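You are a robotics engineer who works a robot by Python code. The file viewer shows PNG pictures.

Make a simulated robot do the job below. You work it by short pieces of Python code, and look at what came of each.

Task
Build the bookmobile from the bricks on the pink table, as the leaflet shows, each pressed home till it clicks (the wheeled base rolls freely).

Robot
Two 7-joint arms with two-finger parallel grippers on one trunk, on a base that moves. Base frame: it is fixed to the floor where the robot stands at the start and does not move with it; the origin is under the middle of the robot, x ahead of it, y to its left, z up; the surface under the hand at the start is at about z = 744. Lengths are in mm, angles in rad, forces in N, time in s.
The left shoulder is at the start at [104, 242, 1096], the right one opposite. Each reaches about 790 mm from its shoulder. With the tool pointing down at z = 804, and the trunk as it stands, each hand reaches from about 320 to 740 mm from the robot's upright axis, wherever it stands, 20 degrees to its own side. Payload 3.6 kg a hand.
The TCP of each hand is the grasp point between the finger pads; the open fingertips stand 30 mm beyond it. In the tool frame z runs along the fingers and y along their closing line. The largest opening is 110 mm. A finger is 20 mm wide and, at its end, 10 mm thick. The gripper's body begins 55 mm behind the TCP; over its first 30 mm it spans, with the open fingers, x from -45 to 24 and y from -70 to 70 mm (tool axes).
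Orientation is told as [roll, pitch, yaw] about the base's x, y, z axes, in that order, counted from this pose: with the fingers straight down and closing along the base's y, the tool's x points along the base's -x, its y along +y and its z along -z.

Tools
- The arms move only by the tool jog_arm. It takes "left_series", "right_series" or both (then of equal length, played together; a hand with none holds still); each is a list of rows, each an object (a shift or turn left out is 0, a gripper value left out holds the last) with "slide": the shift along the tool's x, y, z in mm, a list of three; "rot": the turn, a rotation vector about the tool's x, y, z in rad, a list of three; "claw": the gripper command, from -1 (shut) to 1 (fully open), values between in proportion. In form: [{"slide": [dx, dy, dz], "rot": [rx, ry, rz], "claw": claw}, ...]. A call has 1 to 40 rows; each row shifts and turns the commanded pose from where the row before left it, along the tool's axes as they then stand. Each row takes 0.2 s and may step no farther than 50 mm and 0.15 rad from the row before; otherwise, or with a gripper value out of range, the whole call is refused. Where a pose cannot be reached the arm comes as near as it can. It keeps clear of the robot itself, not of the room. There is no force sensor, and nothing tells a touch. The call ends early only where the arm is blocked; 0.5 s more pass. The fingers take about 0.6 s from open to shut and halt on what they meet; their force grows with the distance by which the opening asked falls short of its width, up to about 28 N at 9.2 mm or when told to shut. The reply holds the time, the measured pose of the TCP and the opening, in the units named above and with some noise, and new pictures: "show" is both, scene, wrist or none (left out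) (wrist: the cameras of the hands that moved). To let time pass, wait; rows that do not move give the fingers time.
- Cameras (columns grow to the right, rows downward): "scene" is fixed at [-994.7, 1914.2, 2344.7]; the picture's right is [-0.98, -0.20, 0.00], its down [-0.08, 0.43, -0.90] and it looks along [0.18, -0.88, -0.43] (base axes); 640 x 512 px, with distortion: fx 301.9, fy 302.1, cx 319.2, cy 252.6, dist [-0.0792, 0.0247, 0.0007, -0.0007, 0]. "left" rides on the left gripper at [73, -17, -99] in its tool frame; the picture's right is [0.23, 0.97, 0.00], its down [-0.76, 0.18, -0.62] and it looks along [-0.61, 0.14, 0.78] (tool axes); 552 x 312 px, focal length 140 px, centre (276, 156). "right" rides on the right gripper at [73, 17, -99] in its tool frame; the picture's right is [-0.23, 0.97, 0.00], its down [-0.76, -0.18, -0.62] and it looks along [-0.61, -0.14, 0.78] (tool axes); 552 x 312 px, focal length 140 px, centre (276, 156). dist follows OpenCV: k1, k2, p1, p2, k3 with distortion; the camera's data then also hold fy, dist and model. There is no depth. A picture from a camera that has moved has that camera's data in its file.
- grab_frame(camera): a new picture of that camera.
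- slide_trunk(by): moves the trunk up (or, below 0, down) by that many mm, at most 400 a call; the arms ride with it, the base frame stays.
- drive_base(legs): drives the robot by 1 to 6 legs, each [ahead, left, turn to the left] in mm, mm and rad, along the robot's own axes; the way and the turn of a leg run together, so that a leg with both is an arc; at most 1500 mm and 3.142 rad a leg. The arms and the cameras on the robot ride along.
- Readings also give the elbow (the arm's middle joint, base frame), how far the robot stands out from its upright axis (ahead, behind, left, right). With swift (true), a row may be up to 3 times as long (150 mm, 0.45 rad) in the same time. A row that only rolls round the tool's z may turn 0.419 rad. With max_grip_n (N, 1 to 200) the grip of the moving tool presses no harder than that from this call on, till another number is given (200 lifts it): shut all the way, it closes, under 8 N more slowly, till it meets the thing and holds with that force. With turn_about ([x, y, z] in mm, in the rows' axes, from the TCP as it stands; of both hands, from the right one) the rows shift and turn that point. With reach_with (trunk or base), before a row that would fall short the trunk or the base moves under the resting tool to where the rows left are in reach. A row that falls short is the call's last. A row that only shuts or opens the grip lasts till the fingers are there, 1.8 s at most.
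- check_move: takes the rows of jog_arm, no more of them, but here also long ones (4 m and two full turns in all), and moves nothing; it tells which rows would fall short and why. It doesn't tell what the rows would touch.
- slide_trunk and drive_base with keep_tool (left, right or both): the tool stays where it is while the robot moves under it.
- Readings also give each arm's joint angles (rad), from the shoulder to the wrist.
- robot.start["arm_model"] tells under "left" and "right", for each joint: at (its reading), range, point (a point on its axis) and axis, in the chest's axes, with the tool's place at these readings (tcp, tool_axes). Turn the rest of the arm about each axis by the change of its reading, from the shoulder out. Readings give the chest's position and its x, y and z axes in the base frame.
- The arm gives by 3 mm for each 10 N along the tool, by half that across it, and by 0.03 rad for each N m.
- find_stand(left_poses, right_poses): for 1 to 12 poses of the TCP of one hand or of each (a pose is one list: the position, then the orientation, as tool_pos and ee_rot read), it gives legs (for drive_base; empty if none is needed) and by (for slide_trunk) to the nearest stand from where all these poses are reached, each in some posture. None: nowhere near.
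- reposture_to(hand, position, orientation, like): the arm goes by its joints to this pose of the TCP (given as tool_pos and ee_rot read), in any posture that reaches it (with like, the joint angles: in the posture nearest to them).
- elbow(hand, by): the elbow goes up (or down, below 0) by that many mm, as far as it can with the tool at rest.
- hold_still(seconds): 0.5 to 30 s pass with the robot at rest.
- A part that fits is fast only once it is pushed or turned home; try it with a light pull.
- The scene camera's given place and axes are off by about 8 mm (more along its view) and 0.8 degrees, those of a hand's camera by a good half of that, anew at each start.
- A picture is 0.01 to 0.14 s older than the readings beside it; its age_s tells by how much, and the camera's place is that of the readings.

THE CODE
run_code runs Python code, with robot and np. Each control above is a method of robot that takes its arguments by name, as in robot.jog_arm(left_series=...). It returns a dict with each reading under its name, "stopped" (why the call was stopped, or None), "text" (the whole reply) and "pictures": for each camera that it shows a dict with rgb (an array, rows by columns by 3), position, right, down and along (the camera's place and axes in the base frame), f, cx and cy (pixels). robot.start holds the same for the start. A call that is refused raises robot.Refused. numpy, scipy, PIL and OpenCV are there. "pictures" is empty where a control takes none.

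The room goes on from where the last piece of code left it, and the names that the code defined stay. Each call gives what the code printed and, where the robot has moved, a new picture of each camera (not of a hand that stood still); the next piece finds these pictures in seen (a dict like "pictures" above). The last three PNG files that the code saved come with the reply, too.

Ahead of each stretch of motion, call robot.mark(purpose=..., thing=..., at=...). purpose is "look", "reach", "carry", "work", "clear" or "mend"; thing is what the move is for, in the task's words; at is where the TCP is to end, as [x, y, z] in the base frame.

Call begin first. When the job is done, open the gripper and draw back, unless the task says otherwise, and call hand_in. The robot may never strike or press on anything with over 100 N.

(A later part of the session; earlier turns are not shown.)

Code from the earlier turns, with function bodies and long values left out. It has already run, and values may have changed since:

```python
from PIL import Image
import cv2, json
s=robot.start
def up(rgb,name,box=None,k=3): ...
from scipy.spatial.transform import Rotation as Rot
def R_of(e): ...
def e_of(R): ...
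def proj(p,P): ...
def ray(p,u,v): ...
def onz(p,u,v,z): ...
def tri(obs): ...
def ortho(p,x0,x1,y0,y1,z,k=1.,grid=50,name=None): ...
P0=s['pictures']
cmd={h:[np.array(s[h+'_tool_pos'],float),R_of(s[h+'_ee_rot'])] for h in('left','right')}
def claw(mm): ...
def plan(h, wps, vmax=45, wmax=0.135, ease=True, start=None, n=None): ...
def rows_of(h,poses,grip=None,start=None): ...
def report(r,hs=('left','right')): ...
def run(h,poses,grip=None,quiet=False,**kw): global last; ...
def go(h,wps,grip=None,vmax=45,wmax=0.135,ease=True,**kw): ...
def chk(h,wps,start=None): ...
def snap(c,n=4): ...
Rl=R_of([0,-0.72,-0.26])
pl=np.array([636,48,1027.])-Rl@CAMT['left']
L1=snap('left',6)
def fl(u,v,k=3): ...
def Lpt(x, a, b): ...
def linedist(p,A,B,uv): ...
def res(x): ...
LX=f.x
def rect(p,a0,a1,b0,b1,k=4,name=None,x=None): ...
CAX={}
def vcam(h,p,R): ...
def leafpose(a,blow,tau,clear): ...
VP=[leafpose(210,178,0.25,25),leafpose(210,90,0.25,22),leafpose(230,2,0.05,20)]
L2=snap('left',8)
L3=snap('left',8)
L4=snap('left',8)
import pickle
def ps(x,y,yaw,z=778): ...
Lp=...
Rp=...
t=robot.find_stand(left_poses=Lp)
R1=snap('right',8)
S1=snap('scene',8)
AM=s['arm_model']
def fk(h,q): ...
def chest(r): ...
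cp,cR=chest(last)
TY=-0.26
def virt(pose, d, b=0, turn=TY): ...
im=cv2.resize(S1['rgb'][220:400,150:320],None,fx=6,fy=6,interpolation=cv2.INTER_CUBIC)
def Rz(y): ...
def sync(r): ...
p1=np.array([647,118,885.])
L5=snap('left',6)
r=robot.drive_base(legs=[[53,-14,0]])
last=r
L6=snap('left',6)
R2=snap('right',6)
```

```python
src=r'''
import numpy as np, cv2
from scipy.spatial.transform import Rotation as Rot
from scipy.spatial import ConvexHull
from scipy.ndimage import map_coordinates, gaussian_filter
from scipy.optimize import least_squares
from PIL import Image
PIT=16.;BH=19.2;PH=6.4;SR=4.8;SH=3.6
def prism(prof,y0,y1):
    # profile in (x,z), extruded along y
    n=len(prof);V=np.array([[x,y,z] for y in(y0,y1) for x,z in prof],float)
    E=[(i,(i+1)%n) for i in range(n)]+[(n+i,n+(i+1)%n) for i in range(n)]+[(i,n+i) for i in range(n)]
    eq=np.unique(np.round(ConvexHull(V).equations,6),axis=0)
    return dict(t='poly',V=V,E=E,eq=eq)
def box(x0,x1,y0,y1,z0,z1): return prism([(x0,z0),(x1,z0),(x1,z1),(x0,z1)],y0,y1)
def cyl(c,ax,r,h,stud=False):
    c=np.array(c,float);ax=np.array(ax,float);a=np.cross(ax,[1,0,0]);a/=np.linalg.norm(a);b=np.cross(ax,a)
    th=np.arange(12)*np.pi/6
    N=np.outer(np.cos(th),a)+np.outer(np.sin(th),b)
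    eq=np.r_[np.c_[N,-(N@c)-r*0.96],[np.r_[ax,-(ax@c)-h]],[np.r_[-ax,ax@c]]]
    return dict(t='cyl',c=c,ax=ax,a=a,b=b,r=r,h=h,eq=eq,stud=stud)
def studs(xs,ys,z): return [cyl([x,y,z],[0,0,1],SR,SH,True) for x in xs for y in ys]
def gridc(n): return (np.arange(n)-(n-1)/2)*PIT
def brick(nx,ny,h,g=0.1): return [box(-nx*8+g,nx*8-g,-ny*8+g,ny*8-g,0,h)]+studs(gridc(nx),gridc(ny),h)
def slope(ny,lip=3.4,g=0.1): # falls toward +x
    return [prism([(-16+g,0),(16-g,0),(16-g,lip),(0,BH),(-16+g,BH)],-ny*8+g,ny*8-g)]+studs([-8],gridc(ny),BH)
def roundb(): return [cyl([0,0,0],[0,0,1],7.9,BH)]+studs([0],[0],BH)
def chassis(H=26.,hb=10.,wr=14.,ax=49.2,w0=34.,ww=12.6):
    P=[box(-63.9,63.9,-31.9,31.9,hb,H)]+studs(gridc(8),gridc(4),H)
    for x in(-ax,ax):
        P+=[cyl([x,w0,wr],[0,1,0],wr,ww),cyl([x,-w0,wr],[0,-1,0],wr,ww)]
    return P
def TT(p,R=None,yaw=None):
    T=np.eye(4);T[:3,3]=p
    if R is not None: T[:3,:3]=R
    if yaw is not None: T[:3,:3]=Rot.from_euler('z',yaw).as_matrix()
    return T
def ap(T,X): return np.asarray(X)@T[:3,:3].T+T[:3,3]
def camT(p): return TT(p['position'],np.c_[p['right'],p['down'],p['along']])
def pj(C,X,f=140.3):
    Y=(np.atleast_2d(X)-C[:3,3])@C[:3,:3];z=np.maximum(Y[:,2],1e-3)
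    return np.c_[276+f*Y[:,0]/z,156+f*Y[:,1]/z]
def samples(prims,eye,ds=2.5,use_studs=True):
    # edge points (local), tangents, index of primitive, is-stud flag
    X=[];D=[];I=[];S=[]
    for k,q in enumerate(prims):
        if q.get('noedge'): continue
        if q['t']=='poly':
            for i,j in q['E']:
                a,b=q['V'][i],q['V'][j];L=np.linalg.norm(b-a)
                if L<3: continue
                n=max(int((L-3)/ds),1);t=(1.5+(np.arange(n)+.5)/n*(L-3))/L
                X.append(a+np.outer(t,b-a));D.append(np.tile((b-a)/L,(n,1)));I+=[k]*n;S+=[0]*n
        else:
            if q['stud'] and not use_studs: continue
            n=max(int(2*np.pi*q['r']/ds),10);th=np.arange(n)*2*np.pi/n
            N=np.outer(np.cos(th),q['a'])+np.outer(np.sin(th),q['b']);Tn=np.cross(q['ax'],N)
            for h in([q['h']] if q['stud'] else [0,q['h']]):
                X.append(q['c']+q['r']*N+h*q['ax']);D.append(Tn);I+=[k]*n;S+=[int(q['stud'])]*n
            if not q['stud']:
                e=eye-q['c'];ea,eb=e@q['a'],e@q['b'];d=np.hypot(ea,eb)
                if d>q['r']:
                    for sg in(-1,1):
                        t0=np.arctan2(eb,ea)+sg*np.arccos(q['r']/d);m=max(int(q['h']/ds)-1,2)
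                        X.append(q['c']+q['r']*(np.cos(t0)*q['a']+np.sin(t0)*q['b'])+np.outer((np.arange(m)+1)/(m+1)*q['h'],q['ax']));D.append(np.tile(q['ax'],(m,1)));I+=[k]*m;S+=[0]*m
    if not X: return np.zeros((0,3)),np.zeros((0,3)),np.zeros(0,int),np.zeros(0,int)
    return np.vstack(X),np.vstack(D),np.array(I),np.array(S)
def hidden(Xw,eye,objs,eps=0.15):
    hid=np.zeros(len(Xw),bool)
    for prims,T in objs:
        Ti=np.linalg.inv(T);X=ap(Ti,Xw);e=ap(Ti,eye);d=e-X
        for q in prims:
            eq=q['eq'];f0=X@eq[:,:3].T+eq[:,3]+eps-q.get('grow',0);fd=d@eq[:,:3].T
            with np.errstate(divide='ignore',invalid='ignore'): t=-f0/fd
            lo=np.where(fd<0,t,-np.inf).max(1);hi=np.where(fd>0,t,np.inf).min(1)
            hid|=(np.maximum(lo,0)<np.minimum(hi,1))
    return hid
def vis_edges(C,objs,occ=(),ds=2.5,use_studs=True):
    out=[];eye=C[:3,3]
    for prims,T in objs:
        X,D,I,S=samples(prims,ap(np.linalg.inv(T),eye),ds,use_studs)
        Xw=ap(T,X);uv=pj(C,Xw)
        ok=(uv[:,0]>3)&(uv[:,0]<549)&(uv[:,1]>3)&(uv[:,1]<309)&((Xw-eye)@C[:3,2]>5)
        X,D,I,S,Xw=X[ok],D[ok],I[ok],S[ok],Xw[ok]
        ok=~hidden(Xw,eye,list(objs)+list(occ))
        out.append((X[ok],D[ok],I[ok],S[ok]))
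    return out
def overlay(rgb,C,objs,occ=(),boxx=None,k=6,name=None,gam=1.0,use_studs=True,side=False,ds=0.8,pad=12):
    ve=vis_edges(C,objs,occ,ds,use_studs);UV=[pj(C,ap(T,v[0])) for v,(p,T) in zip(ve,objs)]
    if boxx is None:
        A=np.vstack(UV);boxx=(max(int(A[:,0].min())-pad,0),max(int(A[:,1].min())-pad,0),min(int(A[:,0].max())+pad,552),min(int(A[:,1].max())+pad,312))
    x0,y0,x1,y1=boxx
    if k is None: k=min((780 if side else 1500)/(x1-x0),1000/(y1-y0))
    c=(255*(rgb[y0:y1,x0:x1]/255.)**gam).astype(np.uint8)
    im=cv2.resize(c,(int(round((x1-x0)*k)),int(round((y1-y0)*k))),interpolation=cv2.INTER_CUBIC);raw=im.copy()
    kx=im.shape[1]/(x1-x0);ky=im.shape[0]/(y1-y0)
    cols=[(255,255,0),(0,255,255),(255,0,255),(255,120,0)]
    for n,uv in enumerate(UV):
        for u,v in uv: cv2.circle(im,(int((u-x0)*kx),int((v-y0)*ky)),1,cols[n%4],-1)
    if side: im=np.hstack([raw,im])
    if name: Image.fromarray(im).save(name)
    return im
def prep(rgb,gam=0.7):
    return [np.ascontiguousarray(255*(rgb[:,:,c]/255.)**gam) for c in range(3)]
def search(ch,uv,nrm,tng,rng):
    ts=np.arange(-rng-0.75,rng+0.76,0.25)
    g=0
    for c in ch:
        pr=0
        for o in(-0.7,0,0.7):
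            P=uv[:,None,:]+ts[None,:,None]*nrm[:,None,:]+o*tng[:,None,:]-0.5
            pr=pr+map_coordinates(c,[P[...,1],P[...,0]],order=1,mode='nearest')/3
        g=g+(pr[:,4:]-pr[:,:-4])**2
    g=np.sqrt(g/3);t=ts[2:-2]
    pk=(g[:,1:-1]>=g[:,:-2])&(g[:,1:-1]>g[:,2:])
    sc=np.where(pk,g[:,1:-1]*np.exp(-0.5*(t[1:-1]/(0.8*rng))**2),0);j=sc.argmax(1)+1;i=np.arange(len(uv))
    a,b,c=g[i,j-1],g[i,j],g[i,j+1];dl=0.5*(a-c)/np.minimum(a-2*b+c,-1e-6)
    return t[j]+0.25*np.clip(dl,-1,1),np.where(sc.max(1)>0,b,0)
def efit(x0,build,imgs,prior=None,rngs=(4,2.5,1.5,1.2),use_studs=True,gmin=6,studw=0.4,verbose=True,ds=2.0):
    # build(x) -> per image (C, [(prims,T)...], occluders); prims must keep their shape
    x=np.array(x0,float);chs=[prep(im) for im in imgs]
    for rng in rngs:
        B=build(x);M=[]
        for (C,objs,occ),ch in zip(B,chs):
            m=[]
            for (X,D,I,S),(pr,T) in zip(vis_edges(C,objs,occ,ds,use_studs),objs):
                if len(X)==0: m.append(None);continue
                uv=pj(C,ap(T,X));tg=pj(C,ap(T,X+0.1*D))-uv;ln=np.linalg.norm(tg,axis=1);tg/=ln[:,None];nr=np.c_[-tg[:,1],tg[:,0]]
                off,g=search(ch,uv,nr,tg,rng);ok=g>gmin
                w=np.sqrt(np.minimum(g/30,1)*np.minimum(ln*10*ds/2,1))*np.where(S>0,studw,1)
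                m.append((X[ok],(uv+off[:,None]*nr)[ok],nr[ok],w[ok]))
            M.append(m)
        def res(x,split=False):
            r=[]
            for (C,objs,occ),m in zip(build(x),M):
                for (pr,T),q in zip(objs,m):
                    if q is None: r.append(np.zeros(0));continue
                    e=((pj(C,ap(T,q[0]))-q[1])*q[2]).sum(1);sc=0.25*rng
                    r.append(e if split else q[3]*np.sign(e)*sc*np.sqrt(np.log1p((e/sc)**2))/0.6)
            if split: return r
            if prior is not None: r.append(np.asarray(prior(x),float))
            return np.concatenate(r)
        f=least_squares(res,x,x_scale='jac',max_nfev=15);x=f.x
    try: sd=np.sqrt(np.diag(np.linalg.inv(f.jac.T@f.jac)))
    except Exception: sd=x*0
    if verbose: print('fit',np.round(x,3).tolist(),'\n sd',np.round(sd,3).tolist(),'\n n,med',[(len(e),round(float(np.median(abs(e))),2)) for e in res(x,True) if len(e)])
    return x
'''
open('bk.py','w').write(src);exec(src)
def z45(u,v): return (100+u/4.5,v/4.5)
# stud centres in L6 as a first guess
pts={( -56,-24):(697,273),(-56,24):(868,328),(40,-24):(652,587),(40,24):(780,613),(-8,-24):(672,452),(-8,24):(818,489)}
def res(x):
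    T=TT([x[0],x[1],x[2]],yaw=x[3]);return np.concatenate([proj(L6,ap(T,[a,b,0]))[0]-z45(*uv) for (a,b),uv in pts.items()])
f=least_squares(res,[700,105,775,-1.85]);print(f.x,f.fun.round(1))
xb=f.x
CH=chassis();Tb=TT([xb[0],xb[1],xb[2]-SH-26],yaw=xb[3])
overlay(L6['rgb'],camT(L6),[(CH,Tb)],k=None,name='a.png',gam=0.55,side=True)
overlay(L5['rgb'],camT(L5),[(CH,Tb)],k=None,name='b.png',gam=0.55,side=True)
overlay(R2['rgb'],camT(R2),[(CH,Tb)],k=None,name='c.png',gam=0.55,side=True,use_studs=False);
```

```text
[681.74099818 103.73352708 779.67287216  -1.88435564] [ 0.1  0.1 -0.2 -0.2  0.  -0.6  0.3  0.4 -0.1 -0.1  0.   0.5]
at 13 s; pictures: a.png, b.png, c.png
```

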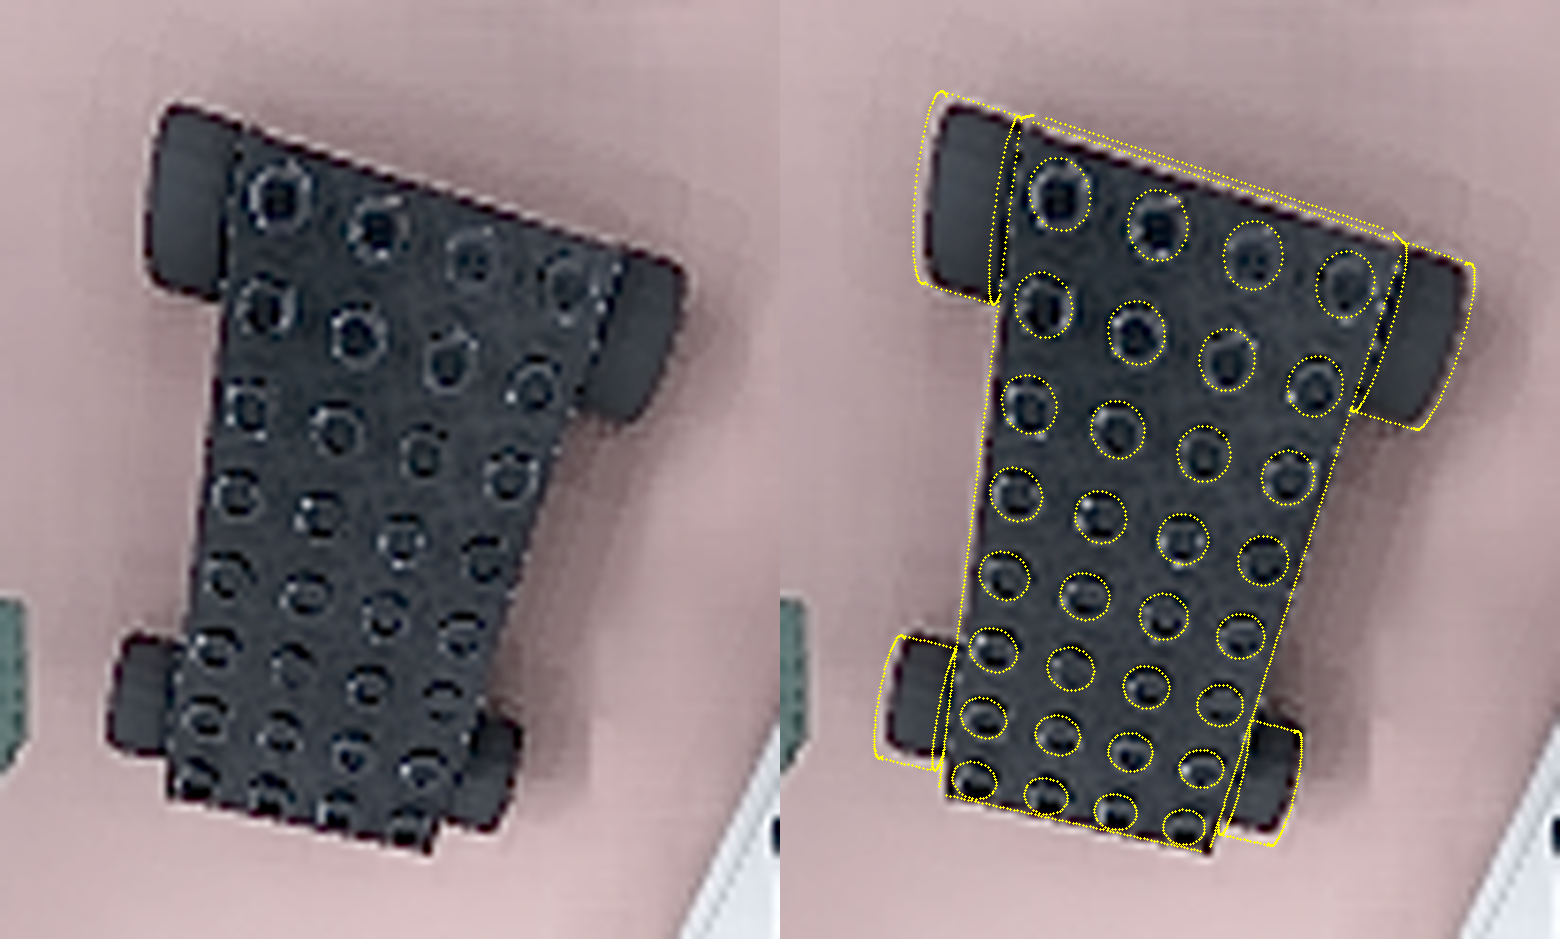

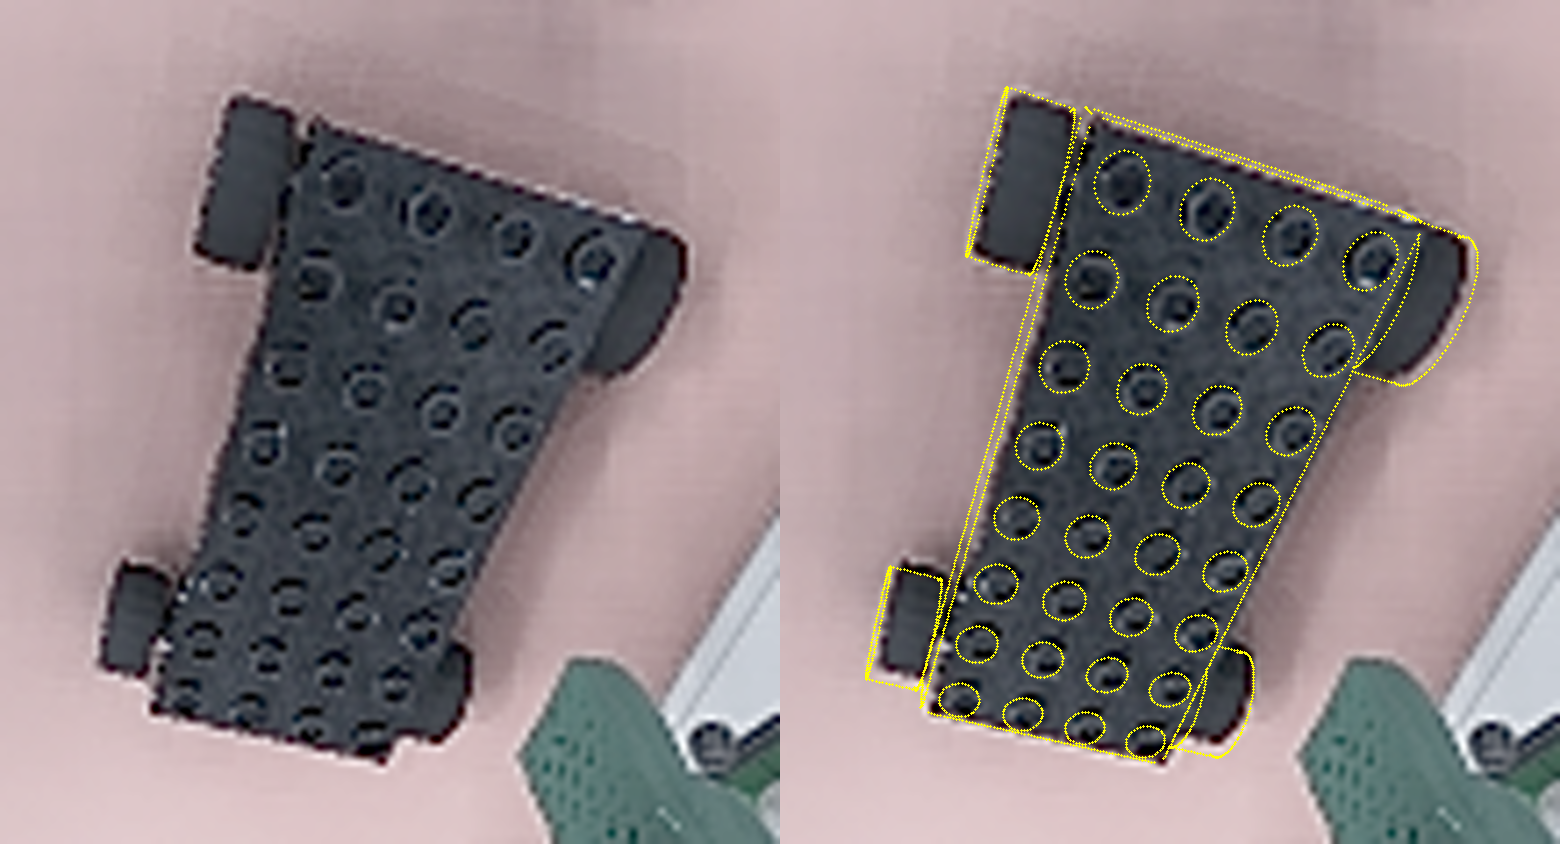

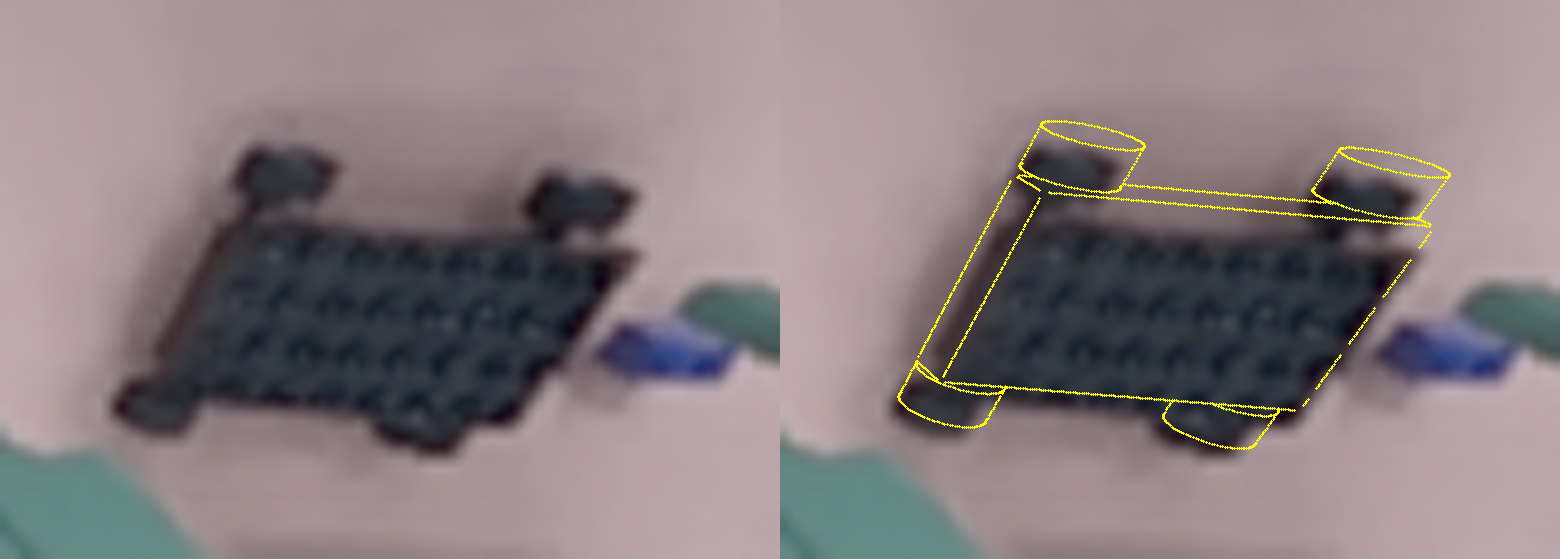

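```python
# nominal camera in tool frame (averaged over readings)
def orth(A): U,_,V=np.linalg.svd(A);return U@V
CN={'left':TT([73,-17,-99],orth(CAX['left'])),'right':TT([73,17,-99],orth(CAX['right']))}
for h in('left','right'):
    A=[];
    for i in range(10):
        p=robot.grab_frame(camera=h)['pictures'][h];A.append(np.r_[p['position'],p['right'],p['along']])
    A=np.array(A);print(h,A.mean(0).round(4),A.std(0).round(4))
    print(np.linalg.inv(TT(last[h+'_tool_pos'],R_of(last[h+'_ee_rot'])))@camT(p))
def fingers(gap): return [box(-10,10,gap/2,gap/2+10,-20,30),box(-10,10,-gap/2-10,-gap/2,-20,30)]
overlay(L2['rgb'],CN['left'],[(fingers(110),np.eye(4))],boxx=(140,100,400,200),k=6,name='a.png',gam=0.6)
overlay(R2['rgb'],CN['right'],[(fingers(110),np.eye(4))],boxx=(150,110,410,220),k=6,name='b.png',gam=0.6);
```

```text
left [ 7.025e+02  1.787e+02  9.833e+02  9.987e-01 -5.080e-02 -1.000e-03
 -3.260e-02 -6.225e-01 -7.820e-01] [0. 0. 0. 0. 0. 0. 0. 0. 0.]
[[ 2.26399199e-01 -7.61531512e-01 -6.07378056e-01  7.34312657e+01]
 [ 9.74025582e-01  1.76403168e-01  1.41781076e-01 -1.72976655e+01]
 [-9.48051761e-04 -6.23654053e-01  7.81718001e-01 -9.92656032e+01]
 [ 0.00000000e+00  0.00000000e+00  0.00000000e+00  1.00000000e+00]]
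right [ 4.2280e+02 -2.1570e+02  1.1945e+03  2.2800e-01  9.7370e-01 -8.0000e-04
  6.0470e-01 -1.4230e-01 -7.8360e-01] [0. 0. 0. 0. 0. 0. 0. 0. 0.]
[[-2.280e-01 -7.631e-01 -6.047e-01  7.010e+01]
 [ 9.737e-01 -1.781e-01 -1.423e-01  1.530e+01]
 [ 8.000e-04 -6.213e-01  7.836e-01 -9.910e+01]
 [ 0.000e+00  0.000e+00  0.000e+00  1.000e+00]]
at 13 s; pictures: a.png, b.png
```

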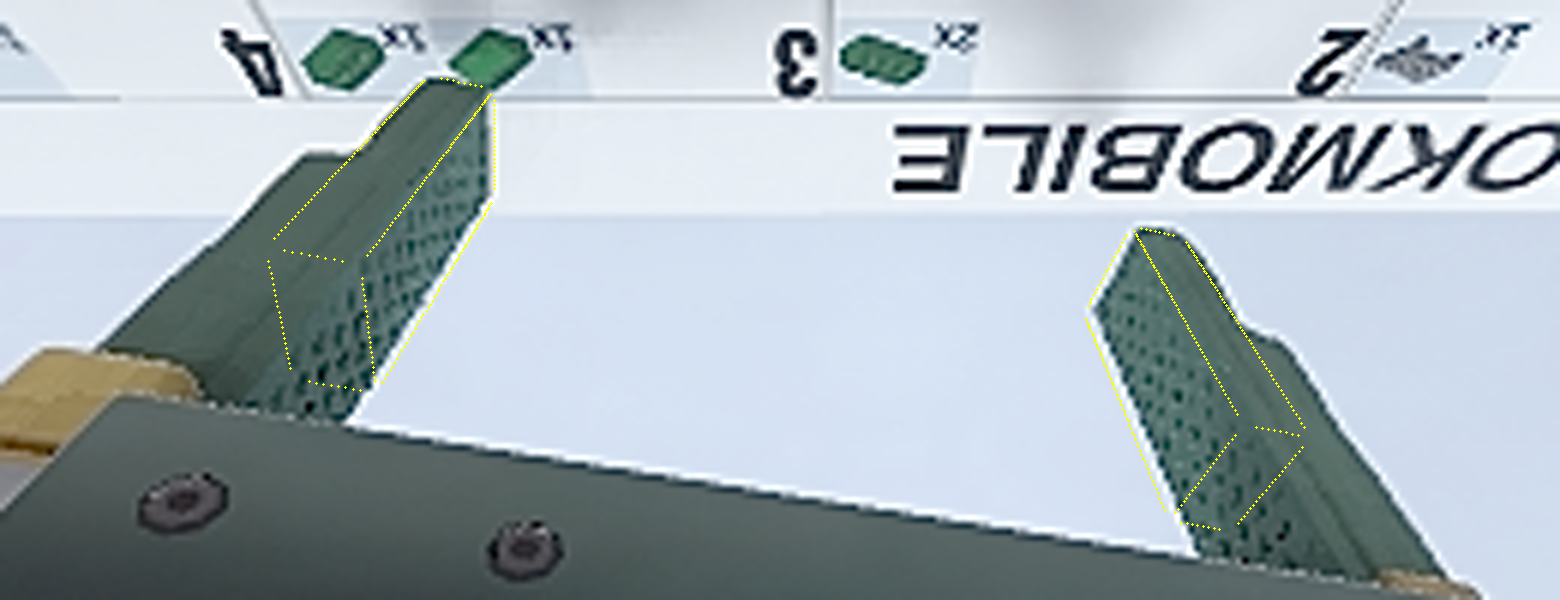

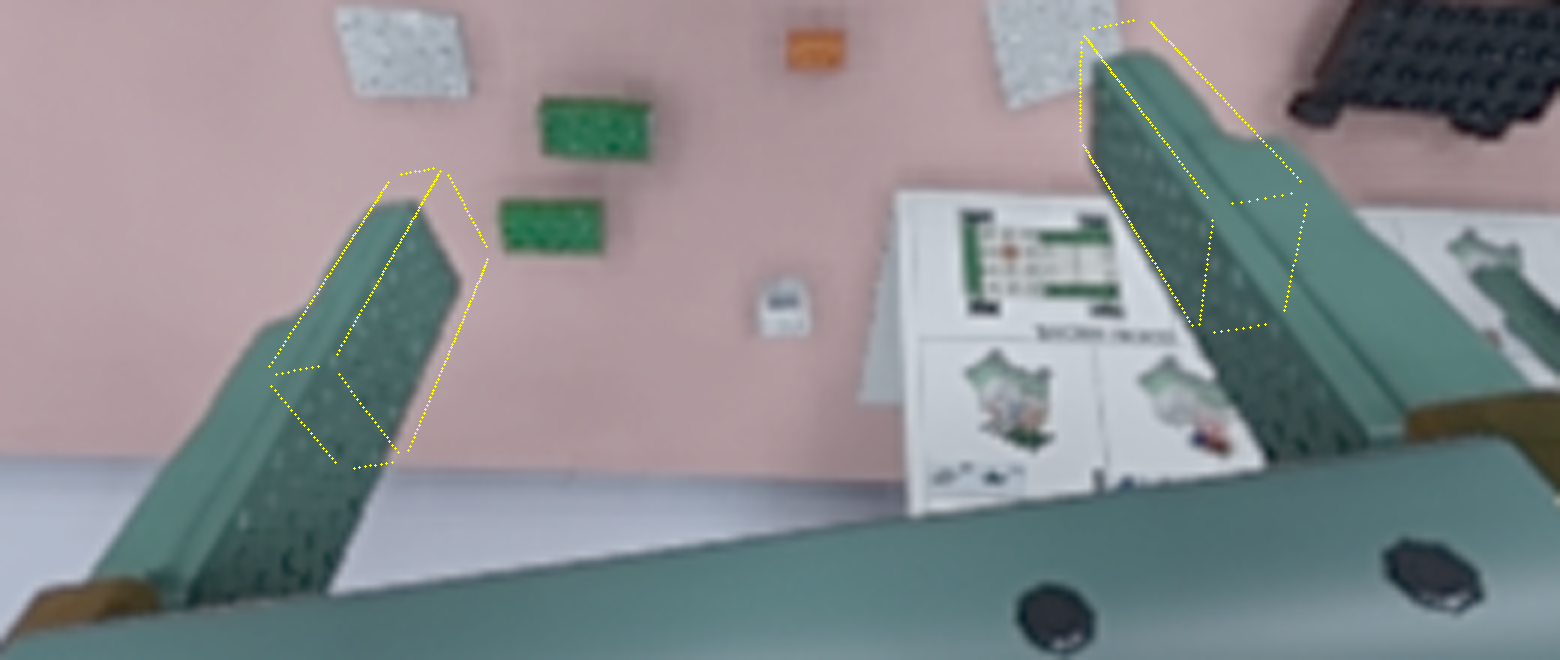

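```python
VP[2]=leafpose(210,0,0.05,20)
cm=[(pl,Rl),VP[0],VP[1],VP[2],(p1,Rz(-1.85))]
rd=[[756.6,35.0,1001.5,0.004,-0.72,-0.26],[844.6,-12.3,1007.0,0.686,-1.221,-0.978],[804.1,-0.2,928.2,0.69,-1.226,-0.98],[772.3,7.3,857.7,0.421,-1.053,-0.737],[646.5,117.6,884.8,-0.003,0,-1.85]]
def v6(T): return np.r_[T[:3,3],Rot.from_matrix(T[:3,:3]).as_rotvec()]
def T6(x): return TT(x[:3],Rot.from_rotvec(x[3:6]).as_matrix())
inv=np.linalg.inv
np.set_printoptions(suppress=True,precision=4,linewidth=160)
for L,c,q in zip([L1,L2,L3,L4,L5],cm,rd):
    C=camT(L);C[:3,:3]=orth(C[:3,:3]);Tt=C@inv(CN['left'])
    print('cmd',v6(inv(TT(*c))@Tt),' read',v6(inv(TT(q[:3],R_of(q[3:])))@Tt))
print(L6['position']-L5['position'],L6['right']-L5['right'],R2['position']-R1['position'],R1['position']-P0['right']['position'],R2['right']-R1['right'])
```

```text
cmd [-0.4899 -0.3135 -1.2454 -0.0039 -0.0015  0.0021]  read [-0.1712 -1.7525 -0.4763  0.0001 -0.0015  0.0021]
cmd [ 1.4182 -3.4619  1.131  -0.0035 -0.0006 -0.0026]  read [ 1.5961 -1.9473  1.2941 -0.0032 -0.0021 -0.0001]
cmd [ 1.8753 -1.8928 -0.2467 -0.0042 -0.0006 -0.0041]  read [ 0.4267 -1.2406  1.0688 -0.0018  0.0022  0.0012]
cmd [ 0.6325 -3.9304  0.0613 -0.0008  0.0005 -0.0002]  read [ 0.6164 -2.5821  0.501  -0.0006 -0.0013  0.0009]
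cmd [-0.449  -0.2763  1.3937 -0.0001 -0.0001  0.0029]  read [ 0.0733  0.0976  1.1934 -0.0031 -0.0001  0.0029]
[ 51.9 -13.8   0.7] [0.0001 0.0018 0.0004] [ 53.2 -15.   -0.1] [-0.7 -0.3  2.8] [ 0.0014 -0.0003 -0.0012]
at 13 s; pictures: none, as the robot has not moved
```

```python
for i in range(4):
    r=robot.hold_still(seconds=0.5);last=r
    a=robot.grab_frame(camera='left')['pictures']['left'];b=robot.grab_frame(camera='right')['pictures']['right']
    print(r['time_s'],r['left_tool_pos'],r['left_ee_rot'],a['position'],a['right'],'|',r['right_tool_pos'],b['position'],r['robot x, y, heading'],r['left_joint angles'],r['left_finger_gap'])
print(a.keys())
```

```text
13.6 [699.2, 103.1, 886.2] [-0.002, 0.0, -1.848] [703.3 177.4 985. ] [ 0.9987 -0.0509 -0.0008] | [494.3, -231.5, 1098.9] [ 423.4 -214.  1197.9] [49.7, -15.2, 0.0] [1.929, 0.223, -1.916, 0.991, 2.34, -1.641, -0.637] 110.0
14.1 [699.4, 103.1, 886.0] [-0.003, 0.0, -1.85] [703.5 177.3 984.9] [ 0.9987 -0.051  -0.001 ] | [494.5, -231.4, 1098.6] [ 423.6 -213.9 1197.6] [49.6, -15.1, 0.0] [1.929, 0.222, -1.916, 0.991, 2.34, -1.642, -0.637] 110.0
14.6 [699.4, 103.1, 886.0] [-0.003, 0.0, -1.85] [703.5 177.3 984.9] [ 0.9987 -0.0511 -0.0011] | [494.5, -231.4, 1098.5] [ 423.6 -213.9 1197.6] [49.6, -15.1, 0.0] [1.929, 0.222, -1.916, 0.991, 2.34, -1.642, -0.637] 110.0
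15.2 [699.4, 103.1, 886.0] [-0.003, 0.0, -1.85] [703.5 177.3 984.9] [ 0.9987 -0.051  -0.001 ] | [494.5, -231.5, 1098.6] [ 423.6 -213.9 1197.6] [49.6, -15.1, 0.0] [1.929, 0.222, -1.916, 0.991, 2.34, -1.642, -0.637] 110.0
dict_keys(['position', 'right', 'down', 'along', 'f', 'cx', 'cy', 'age_s', 'rgb'])
at 15 s; pictures: scene
```

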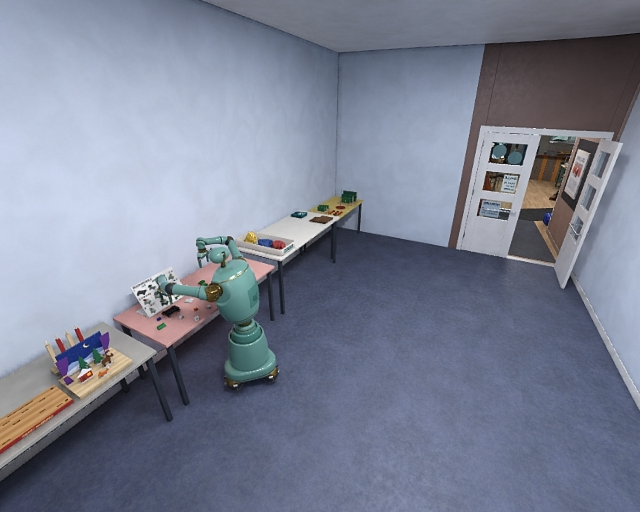

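```python
import time
def snap(c,n=5,wait=0):
    if wait: time.sleep(wait)
    fs=[robot.grab_frame(camera=c)['pictures'][c] for i in range(n)]
    p=dict(fs[-1])
    if c!='scene':
        d=[np.linalg.norm(f['position']-p['position']) for f in fs];fs=[f for f,e in zip(fs,d) if e<0.35]
        if len(fs)<n: print('still moving',np.round(d,1))
    p['rgb']=np.clip(np.mean([f['rgb'].astype(float) for f in fs],0)+.5,0,255).astype(np.uint8)
    for k in('position','right','down','along'): p[k]=np.mean([f[k] for f in fs],0)
    p['h']=c
    return p
L7=snap('left',10);R3=snap('right',10)
def camo(p):
    C=camT(p);C[:3,:3]=orth(C[:3,:3]);return C
# reported mount, symmetric form
for h,p,tp,e in(('left',L7,[699.4,103.1,886.0],[-0.003,0,-1.85]),('right',R3,[494.5,-231.43,1098.57],last['right_ee_rot'])):
    CN[h]=inv(TT(tp,R_of(e)))@camo(p);print(CN[h])
for p in(L1,L2,L3,L4,L5,L6,P0['left']): p['h']='left'
for p in(R1,R2,P0['right']): p['h']='right'
MNT={'left':np.zeros(6),'right':np.zeros(6)}
def toolT(p): return camo(p)@inv(CN[p['h']])
def camtool(h,m=None):
    m=MNT[h] if m is None else m
    return TT(CN[h][:3,3]+m[:3],Rot.from_rotvec(m[3:]).as_matrix()@CN[h][:3,:3])
def camW(p,m=None): return toolT(p)@camtool(p['h'],m)
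def tipm(gap,w=10,z=30,t=10):
    out=[]
    for sg in(-1,1):
        y0,y1=sorted([sg*gap/2,sg*(gap/2+t)])
        q=box(-w,w,y0,y1,-28,z);V=q['V']
        q['E']=[(i,j) for i,j in q['E'] if min(V[i,2],V[j,2])>0 or (max(V[i,2],V[j,2])>0 and abs(abs(V[i,1])-gap/2)<1e-6 and V[i,0]<0)]
        out.append(q)
    return out
I4=np.eye(4)
def pri(m): return np.r_[m[:3]/3,m[3:]/0.005]
x=efit([0]*6,lambda x:[(camtool('left',x),[(tipm(110),I4)],[])]*2,[L2['rgb'],L5['rgb']],prior=pri,rngs=(2.5,2,1.5));MNT['left']=x
x=efit([-2,0,4,0,0,0],lambda x:[(camtool('right',x),[(tipm(110),I4)],[])]*2,[R1['rgb'],R3['rgb']],prior=pri,rngs=(6,4,2.5,2,1.5));MNT['right']=x
overlay(L2['rgb'],camtool('left'),[(tipm(110),I4)],boxx=(140,100,400,200),k=6,name='a.png',gam=0.6)
overlay(R3['rgb'],camtool('right'),[(tipm(110),I4)],boxx=(150,110,410,220),k=6,name='b.png',gam=0.6);
```

```text
[[  0.2262  -0.7622  -0.6066  72.4565]
 [  0.9741   0.1758   0.1424 -16.8042]
 [ -0.0019  -0.623    0.7822 -98.85  ]
 [  0.       0.       0.       1.    ]]
[[ -0.2264  -0.7633  -0.6051  70.9   ]
 [  0.974   -0.1773  -0.1408  17.53  ]
 [  0.0002  -0.6212   0.7836 -99.03  ]
 [  0.       0.       0.       1.    ]]
fit [-2.3, 0.153, 2.68, 0.003, 0.003, 0.002] 
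 sd [0.392, 0.563, 0.442, 0.003, 0.004, 0.003] 
 n,med [(76, 0.08), (76, 0.11)]
fit [0.235, 0.518, 10.391, 0.001, 0.004, -0.003] 
 sd [0.362, 0.553, 0.393, 0.003, 0.004, 0.003] 
 n,med [(76, 0.06), (76, 0.08)]
at 15 s; pictures: a.png, b.png
```

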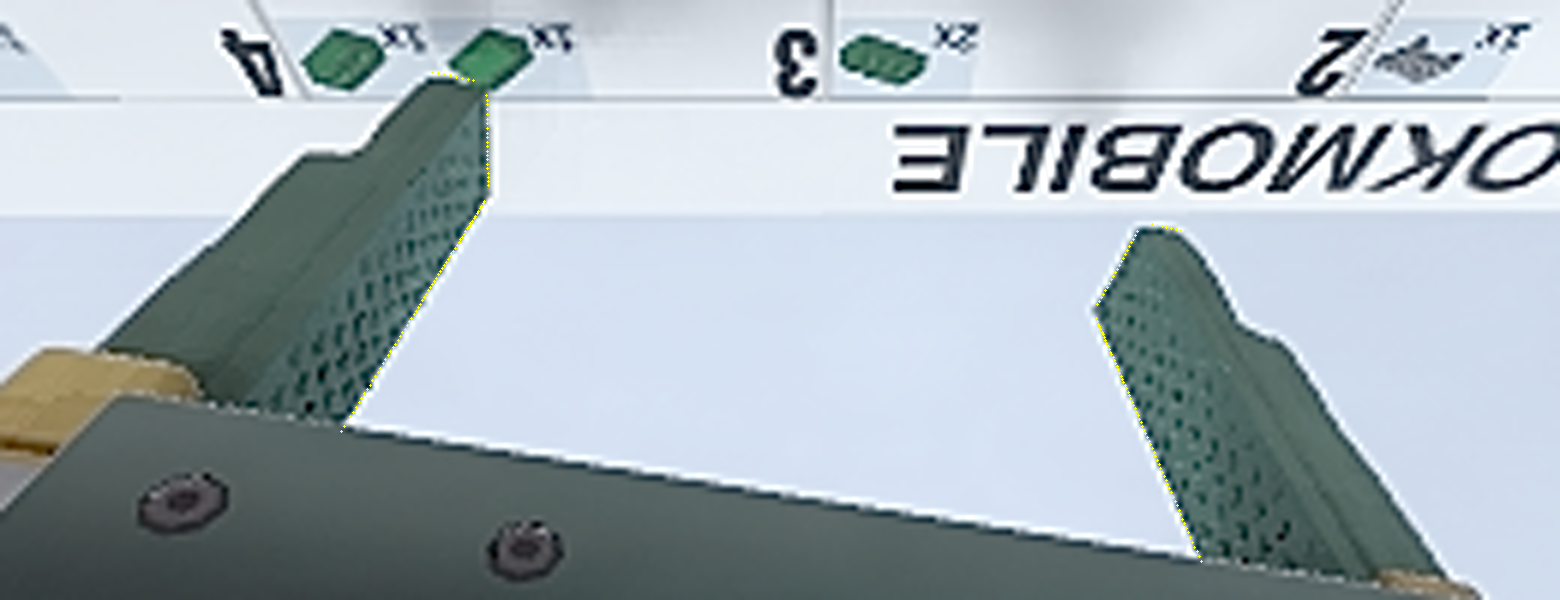

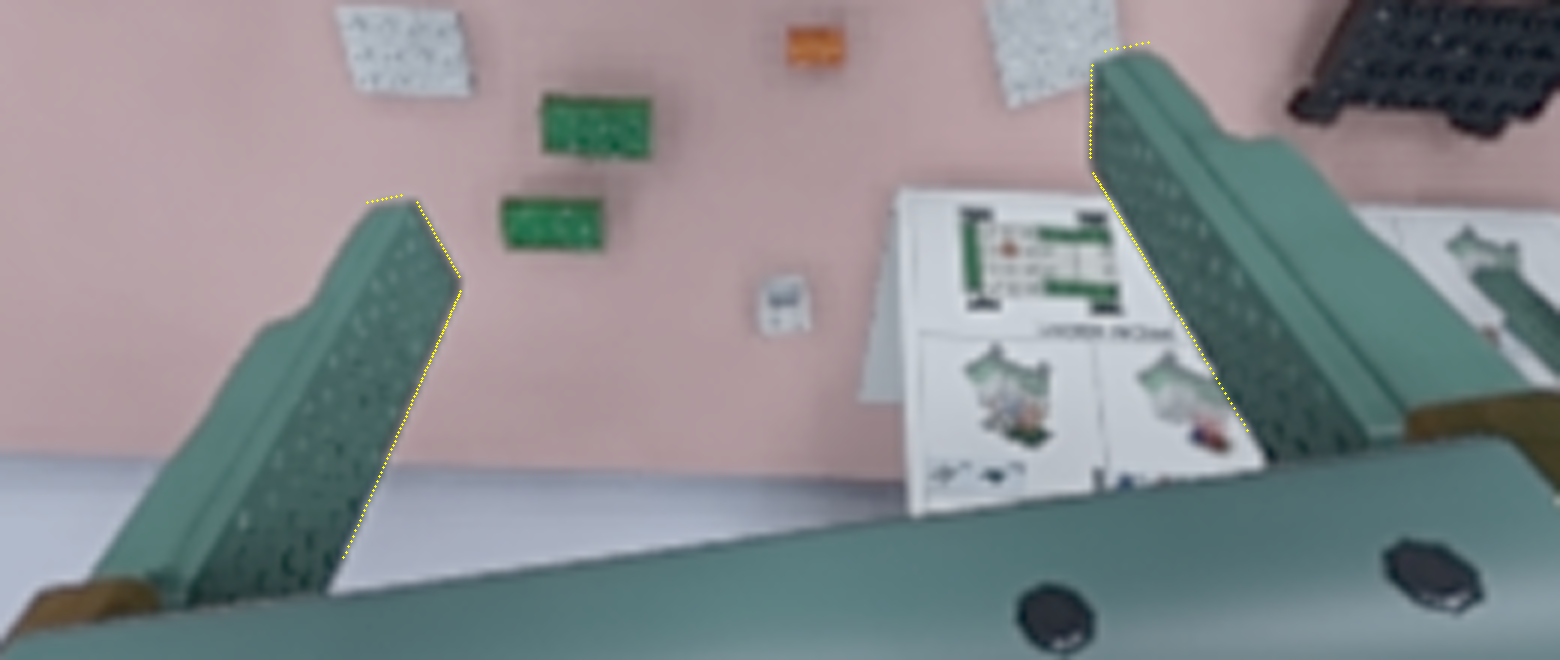

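```python
Al=np.array([[0.2268,-0.7622,-0.6063],[0.9739,0.1770,0.1416],[0,-0.6228,0.7826]]);Al=orth(Al)
CN={'left':TT([73,-17,-99],Al),'right':TT([73,17,-99],np.diag([1,-1,1.])@Al@np.diag([-1,1,1.]))}
MNT['left']=efit([-2,0,2,0,0,0],lambda x:[(camtool('left',x),[(tipm(110),I4)],[])]*2,[L2['rgb'],L5['rgb']],prior=pri,rngs=(2.5,2,1.5))
MNT['right']=efit([-2,0,10,0,0,0],lambda x:[(camtool('right',x),[(tipm(110),I4)],[])]*2,[R1['rgb'],R3['rgb']],prior=pri,rngs=(2.5,2,1.5))
def handm(gap):
    P=[box(-45,24,-70,70,-130,-55)]
    for sg in(-1,1):
        a,b=sorted([sg*gap/2,sg*(gap/2+10)]);P.append(box(-10,10,a,b,-55,30))
        a,b=sorted([sg*gap/2,sg*(gap/2+16)]);P.append(box(-10,10,a,b,-55,8))
    for q in P: q['grow']=1.0
    return P
H110=handm(110)
CH=chassis(H=30,hb=22,wr=13,ww=12)
ims=[L7,L5]
def b(x): return [(camW(p),[(CH,TT(x[:3],yaw=x[3]))],[(H110,toolT(p))]) for p in ims]
x=efit([682,102,744,-1.884],b,[p['rgb'] for p in ims],use_studs=False);xb=x
Tb=TT(x[:3],yaw=x[3])
overlay(L7['rgb'],camW(L7),[(CH,Tb)],k=None,name='a.png',gam=0.55,side=True)
overlay(R3['rgb'],camW(R3),[(CH,Tb)],k=None,name='b.png',gam=0.55,side=True,use_studs=False);
print(tri([(L7,*z45(314,392)),(L5,*z45(314,392))])[0] if 0 else '')
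up(L5['rgb'],'c.png',(100,0,450,200),4.5)
```

```text
fit [-2.839, 0.4, 2.819, 0.001, 0.003, 0.003] 
 sd [0.392, 0.563, 0.439, 0.003, 0.004, 0.003] 
 n,med [(76, 0.09), (76, 0.1)]
fit [-1.743, 1.076, 10.459, 0.0, 0.004, -0.003] 
 sd [0.362, 0.555, 0.393, 0.003, 0.004, 0.003] 
 n,med [(76, 0.06), (76, 0.07)]
fit [682.261, 99.9, 741.749, -1.881] 
 sd [0.082, 0.099, 0.283, 0.002] 
 n,med [(416, 0.3), (490, 0.29)]
at 15 s; pictures: a.png, b.png, c.png
```

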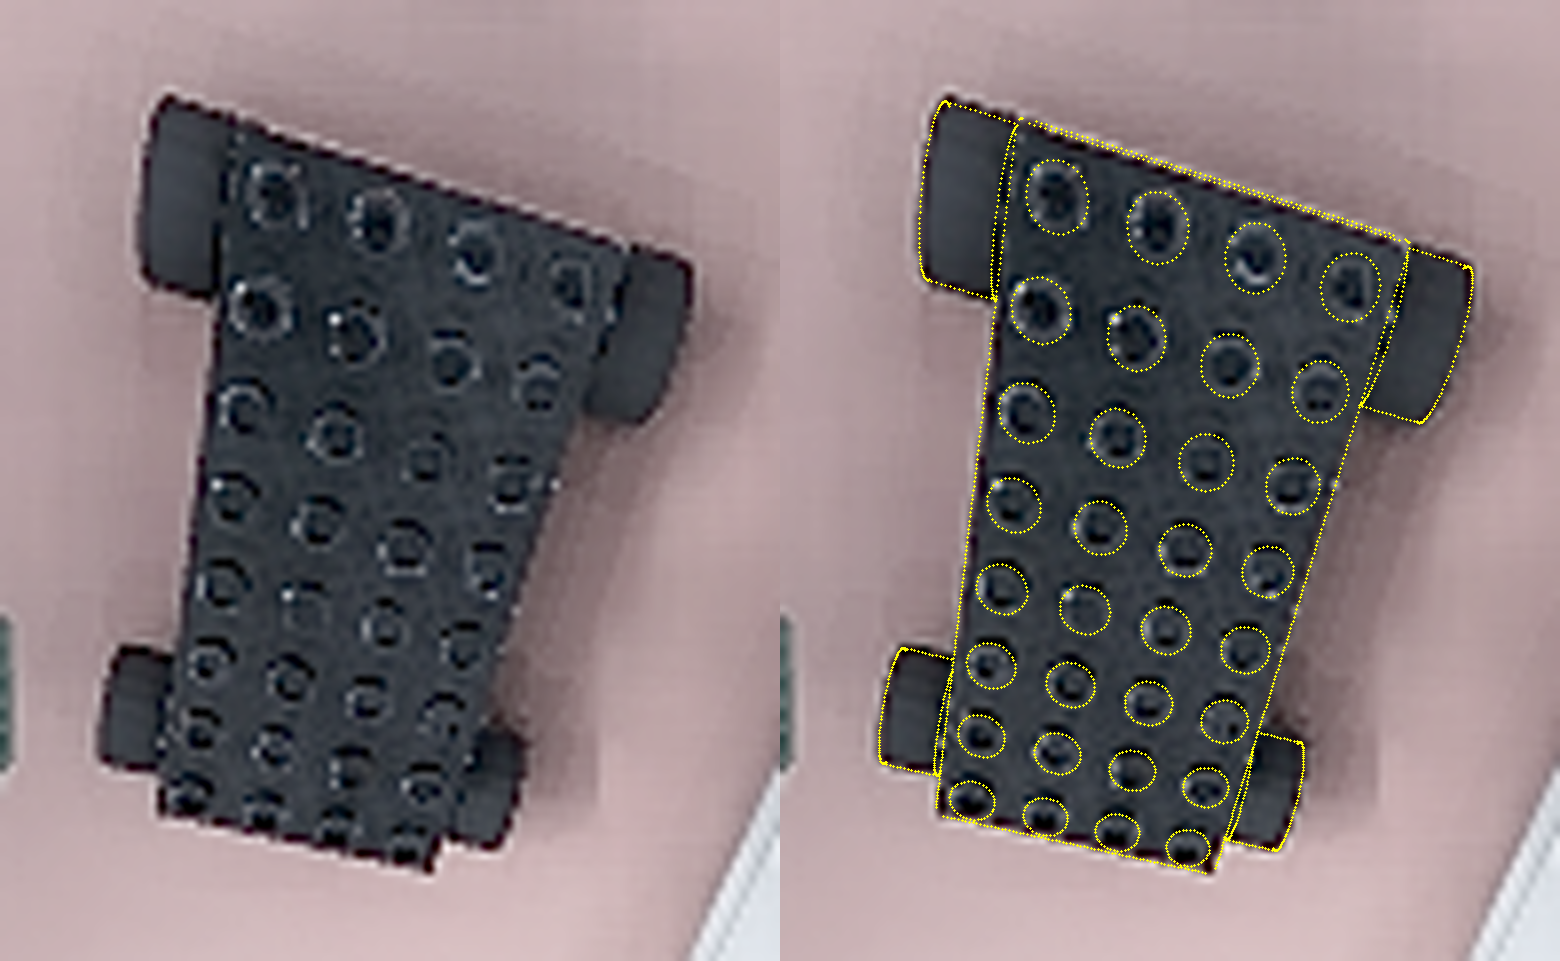

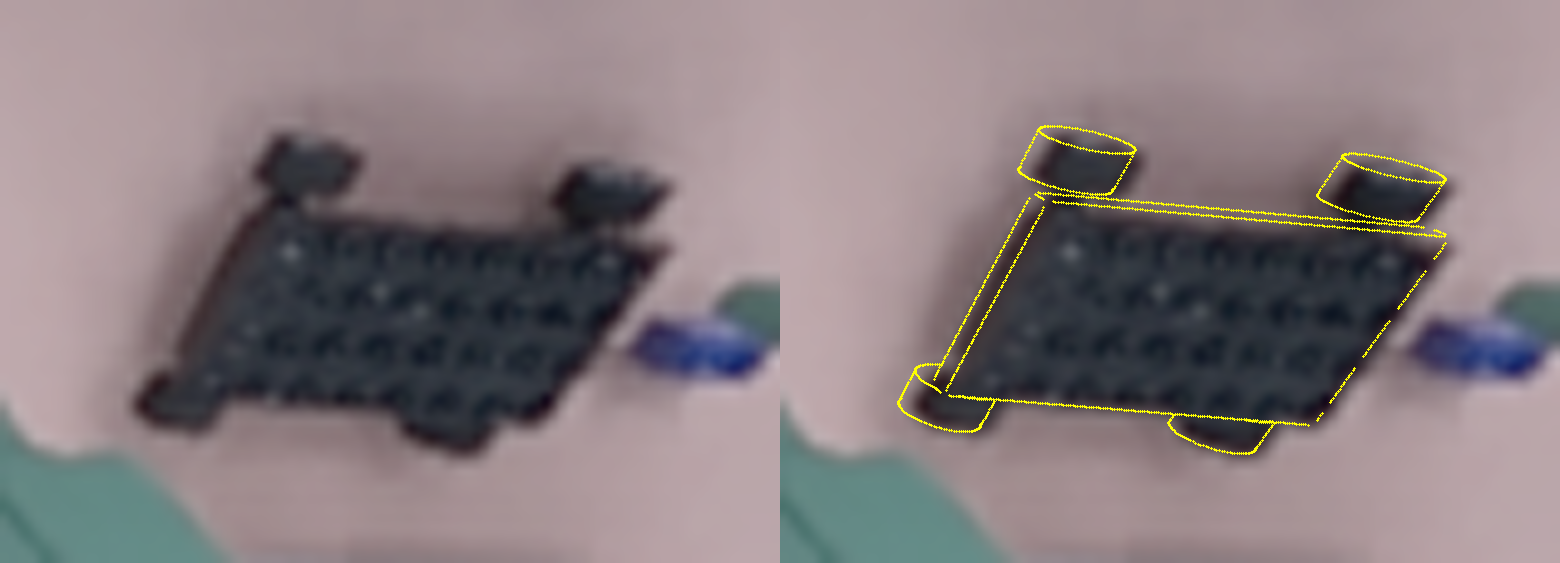

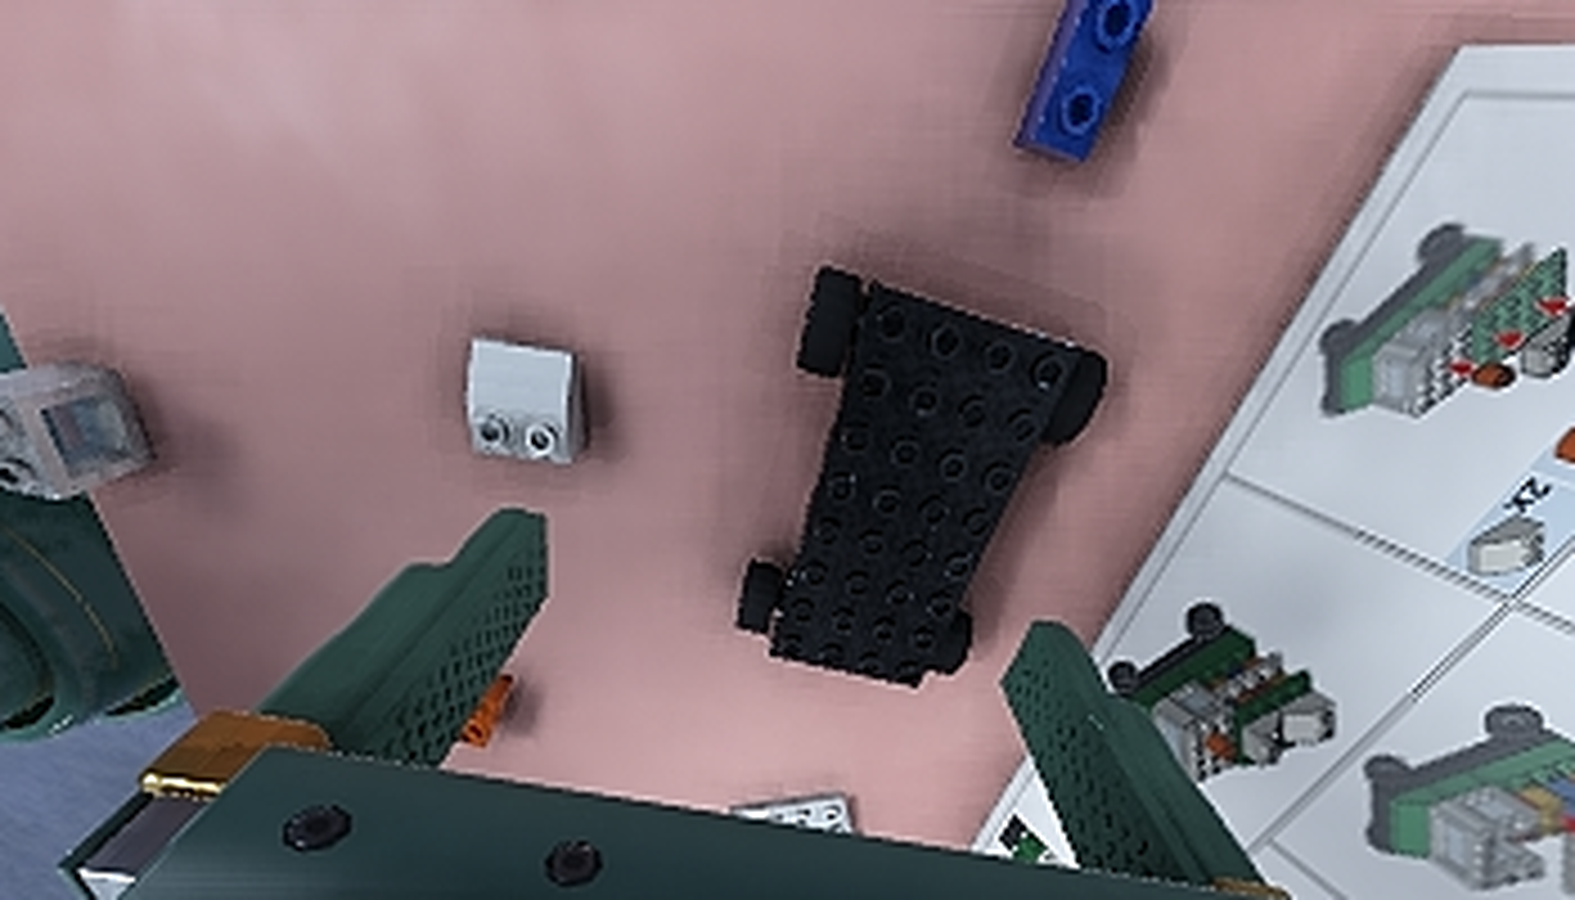

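```python
hp=np.pi/2
def shapes():
    return dict(b42=brick(4,2,BH),b24=brick(2,4,BH),s4=slope(4),s2=slope(2),book=brick(1,2,BH),win=brick(2,1,2*BH),scr=brick(1,4,2*BH),p44=brick(4,4,PH),p34=brick(3,4,PH),rnd=roundb())
SHP=shapes()
LO=dict(gs=('s4',640,290,np.pi-0.26),blue1=('book',726,210,-0.33),ws1=('s2',560,143,hp-0.1),or1=('book',498,15,-0.55),win1=('win',412,142,hp-0.2),ws2=('s2',402,-43,-hp-0.45),
 w44=('p44',640,-95,0.08),or2=('book',613,-228,-0.1),win2=('win',780,-281,hp-0.1),blue2=('book',522,-245,-0.15),g44=('p44',502,-330,-0.15),ga=('b42',633,-356,hp-0.27),gb=('b42',692,-408,hp-0.27),gc=('b42',250,-478,hp-0.27),
 w34=('p34',567,-445,-0.27),red1=('book',390,-343,-0.2),ye1=('book',326,-318,-0.3),ye2=('book',383,-466,-0.1),red2=('book',467,-586,0.05),rnd=('rnd',475,-525,0),scr=('scr',410,-586,-0.6))
LO={k:[v[0],np.array(v[1:],float)] for k,v in LO.items()}
ZT=743.
def looseT(k,z=None): v=LO[k][1];return TT([v[0],v[1],ZT if z is None else z],yaw=v[2])
views=[P0['right'],R1,R3,P0['left'],L5,L7]
t0=time.time()
for k in LO:
    vs=[p for p in views[:3] if 1]
    def b(x): return [(camW(p),[(SHP[LO[k][0]],TT([x[0],x[1],ZT],yaw=x[2]))],[(H110,toolT(p))]) for p in vs]
    x0=LO[k][1].copy()
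    LO[k][1]=efit(x0,b,[p['rgb'] for p in vs],prior=lambda x:(x-x0)/[10,10,0.3],use_studs=False,verbose=False,ds=3,rngs=(3,2,1.5))
    print(k,LO[k][1].round(2))
print(time.time()-t0)
objs=[(SHP[LO[k][0]],looseT(k)) for k in LO]
overlay(R1['rgb'],camW(R1),objs,boxx=(110,0,300,180),k=6,name='a.png',use_studs=False,ds=2.5)
overlay(R1['rgb'],camW(R1),objs,boxx=(290,0,480,180),k=6,name='b.png',use_studs=False,ds=2.5)
overlay(P0['left']['rgb'],camW(P0['left']),objs,boxx=(0,10,320,190),k=5,name='c.png',use_studs=False,ds=2.5);
```

```text
gs [644.82 292.67   2.81]
blue1 [726.16 209.18  -0.37]
ws1 [559.39 142.24   1.34]
or1 [496.99  13.53  -0.53]
win1 [409.23 143.19   1.44]
ws2 [401.59 -44.93  -2.  ]
w44 [638.13 -95.74   0.14]
or2 [ 611.65 -223.59   -0.19]
win2 [ 771.7  -274.66    1.42]
blue2 [ 521.54 -242.97   -0.23]
g44 [ 502.31 -328.27   -0.14]
ga [ 630.85 -355.92    1.28]
gb [ 690.11 -403.93    1.33]
gc [ 252.71 -470.79    1.26]
w34 [ 566.11 -444.62   -0.27]
red1 [ 389.21 -341.55   -0.24]
ye1 [ 327.29 -317.05   -0.39]
ye2 [ 384.59 -463.36   -0.21]
red2 [ 468.44 -585.58    0.06]
rnd [ 476.8  -523.4    -0.56]
scr [ 409.37 -582.42   -0.61]
3.2920854091644287
at 15 s; pictures: a.png, b.png, c.png
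```

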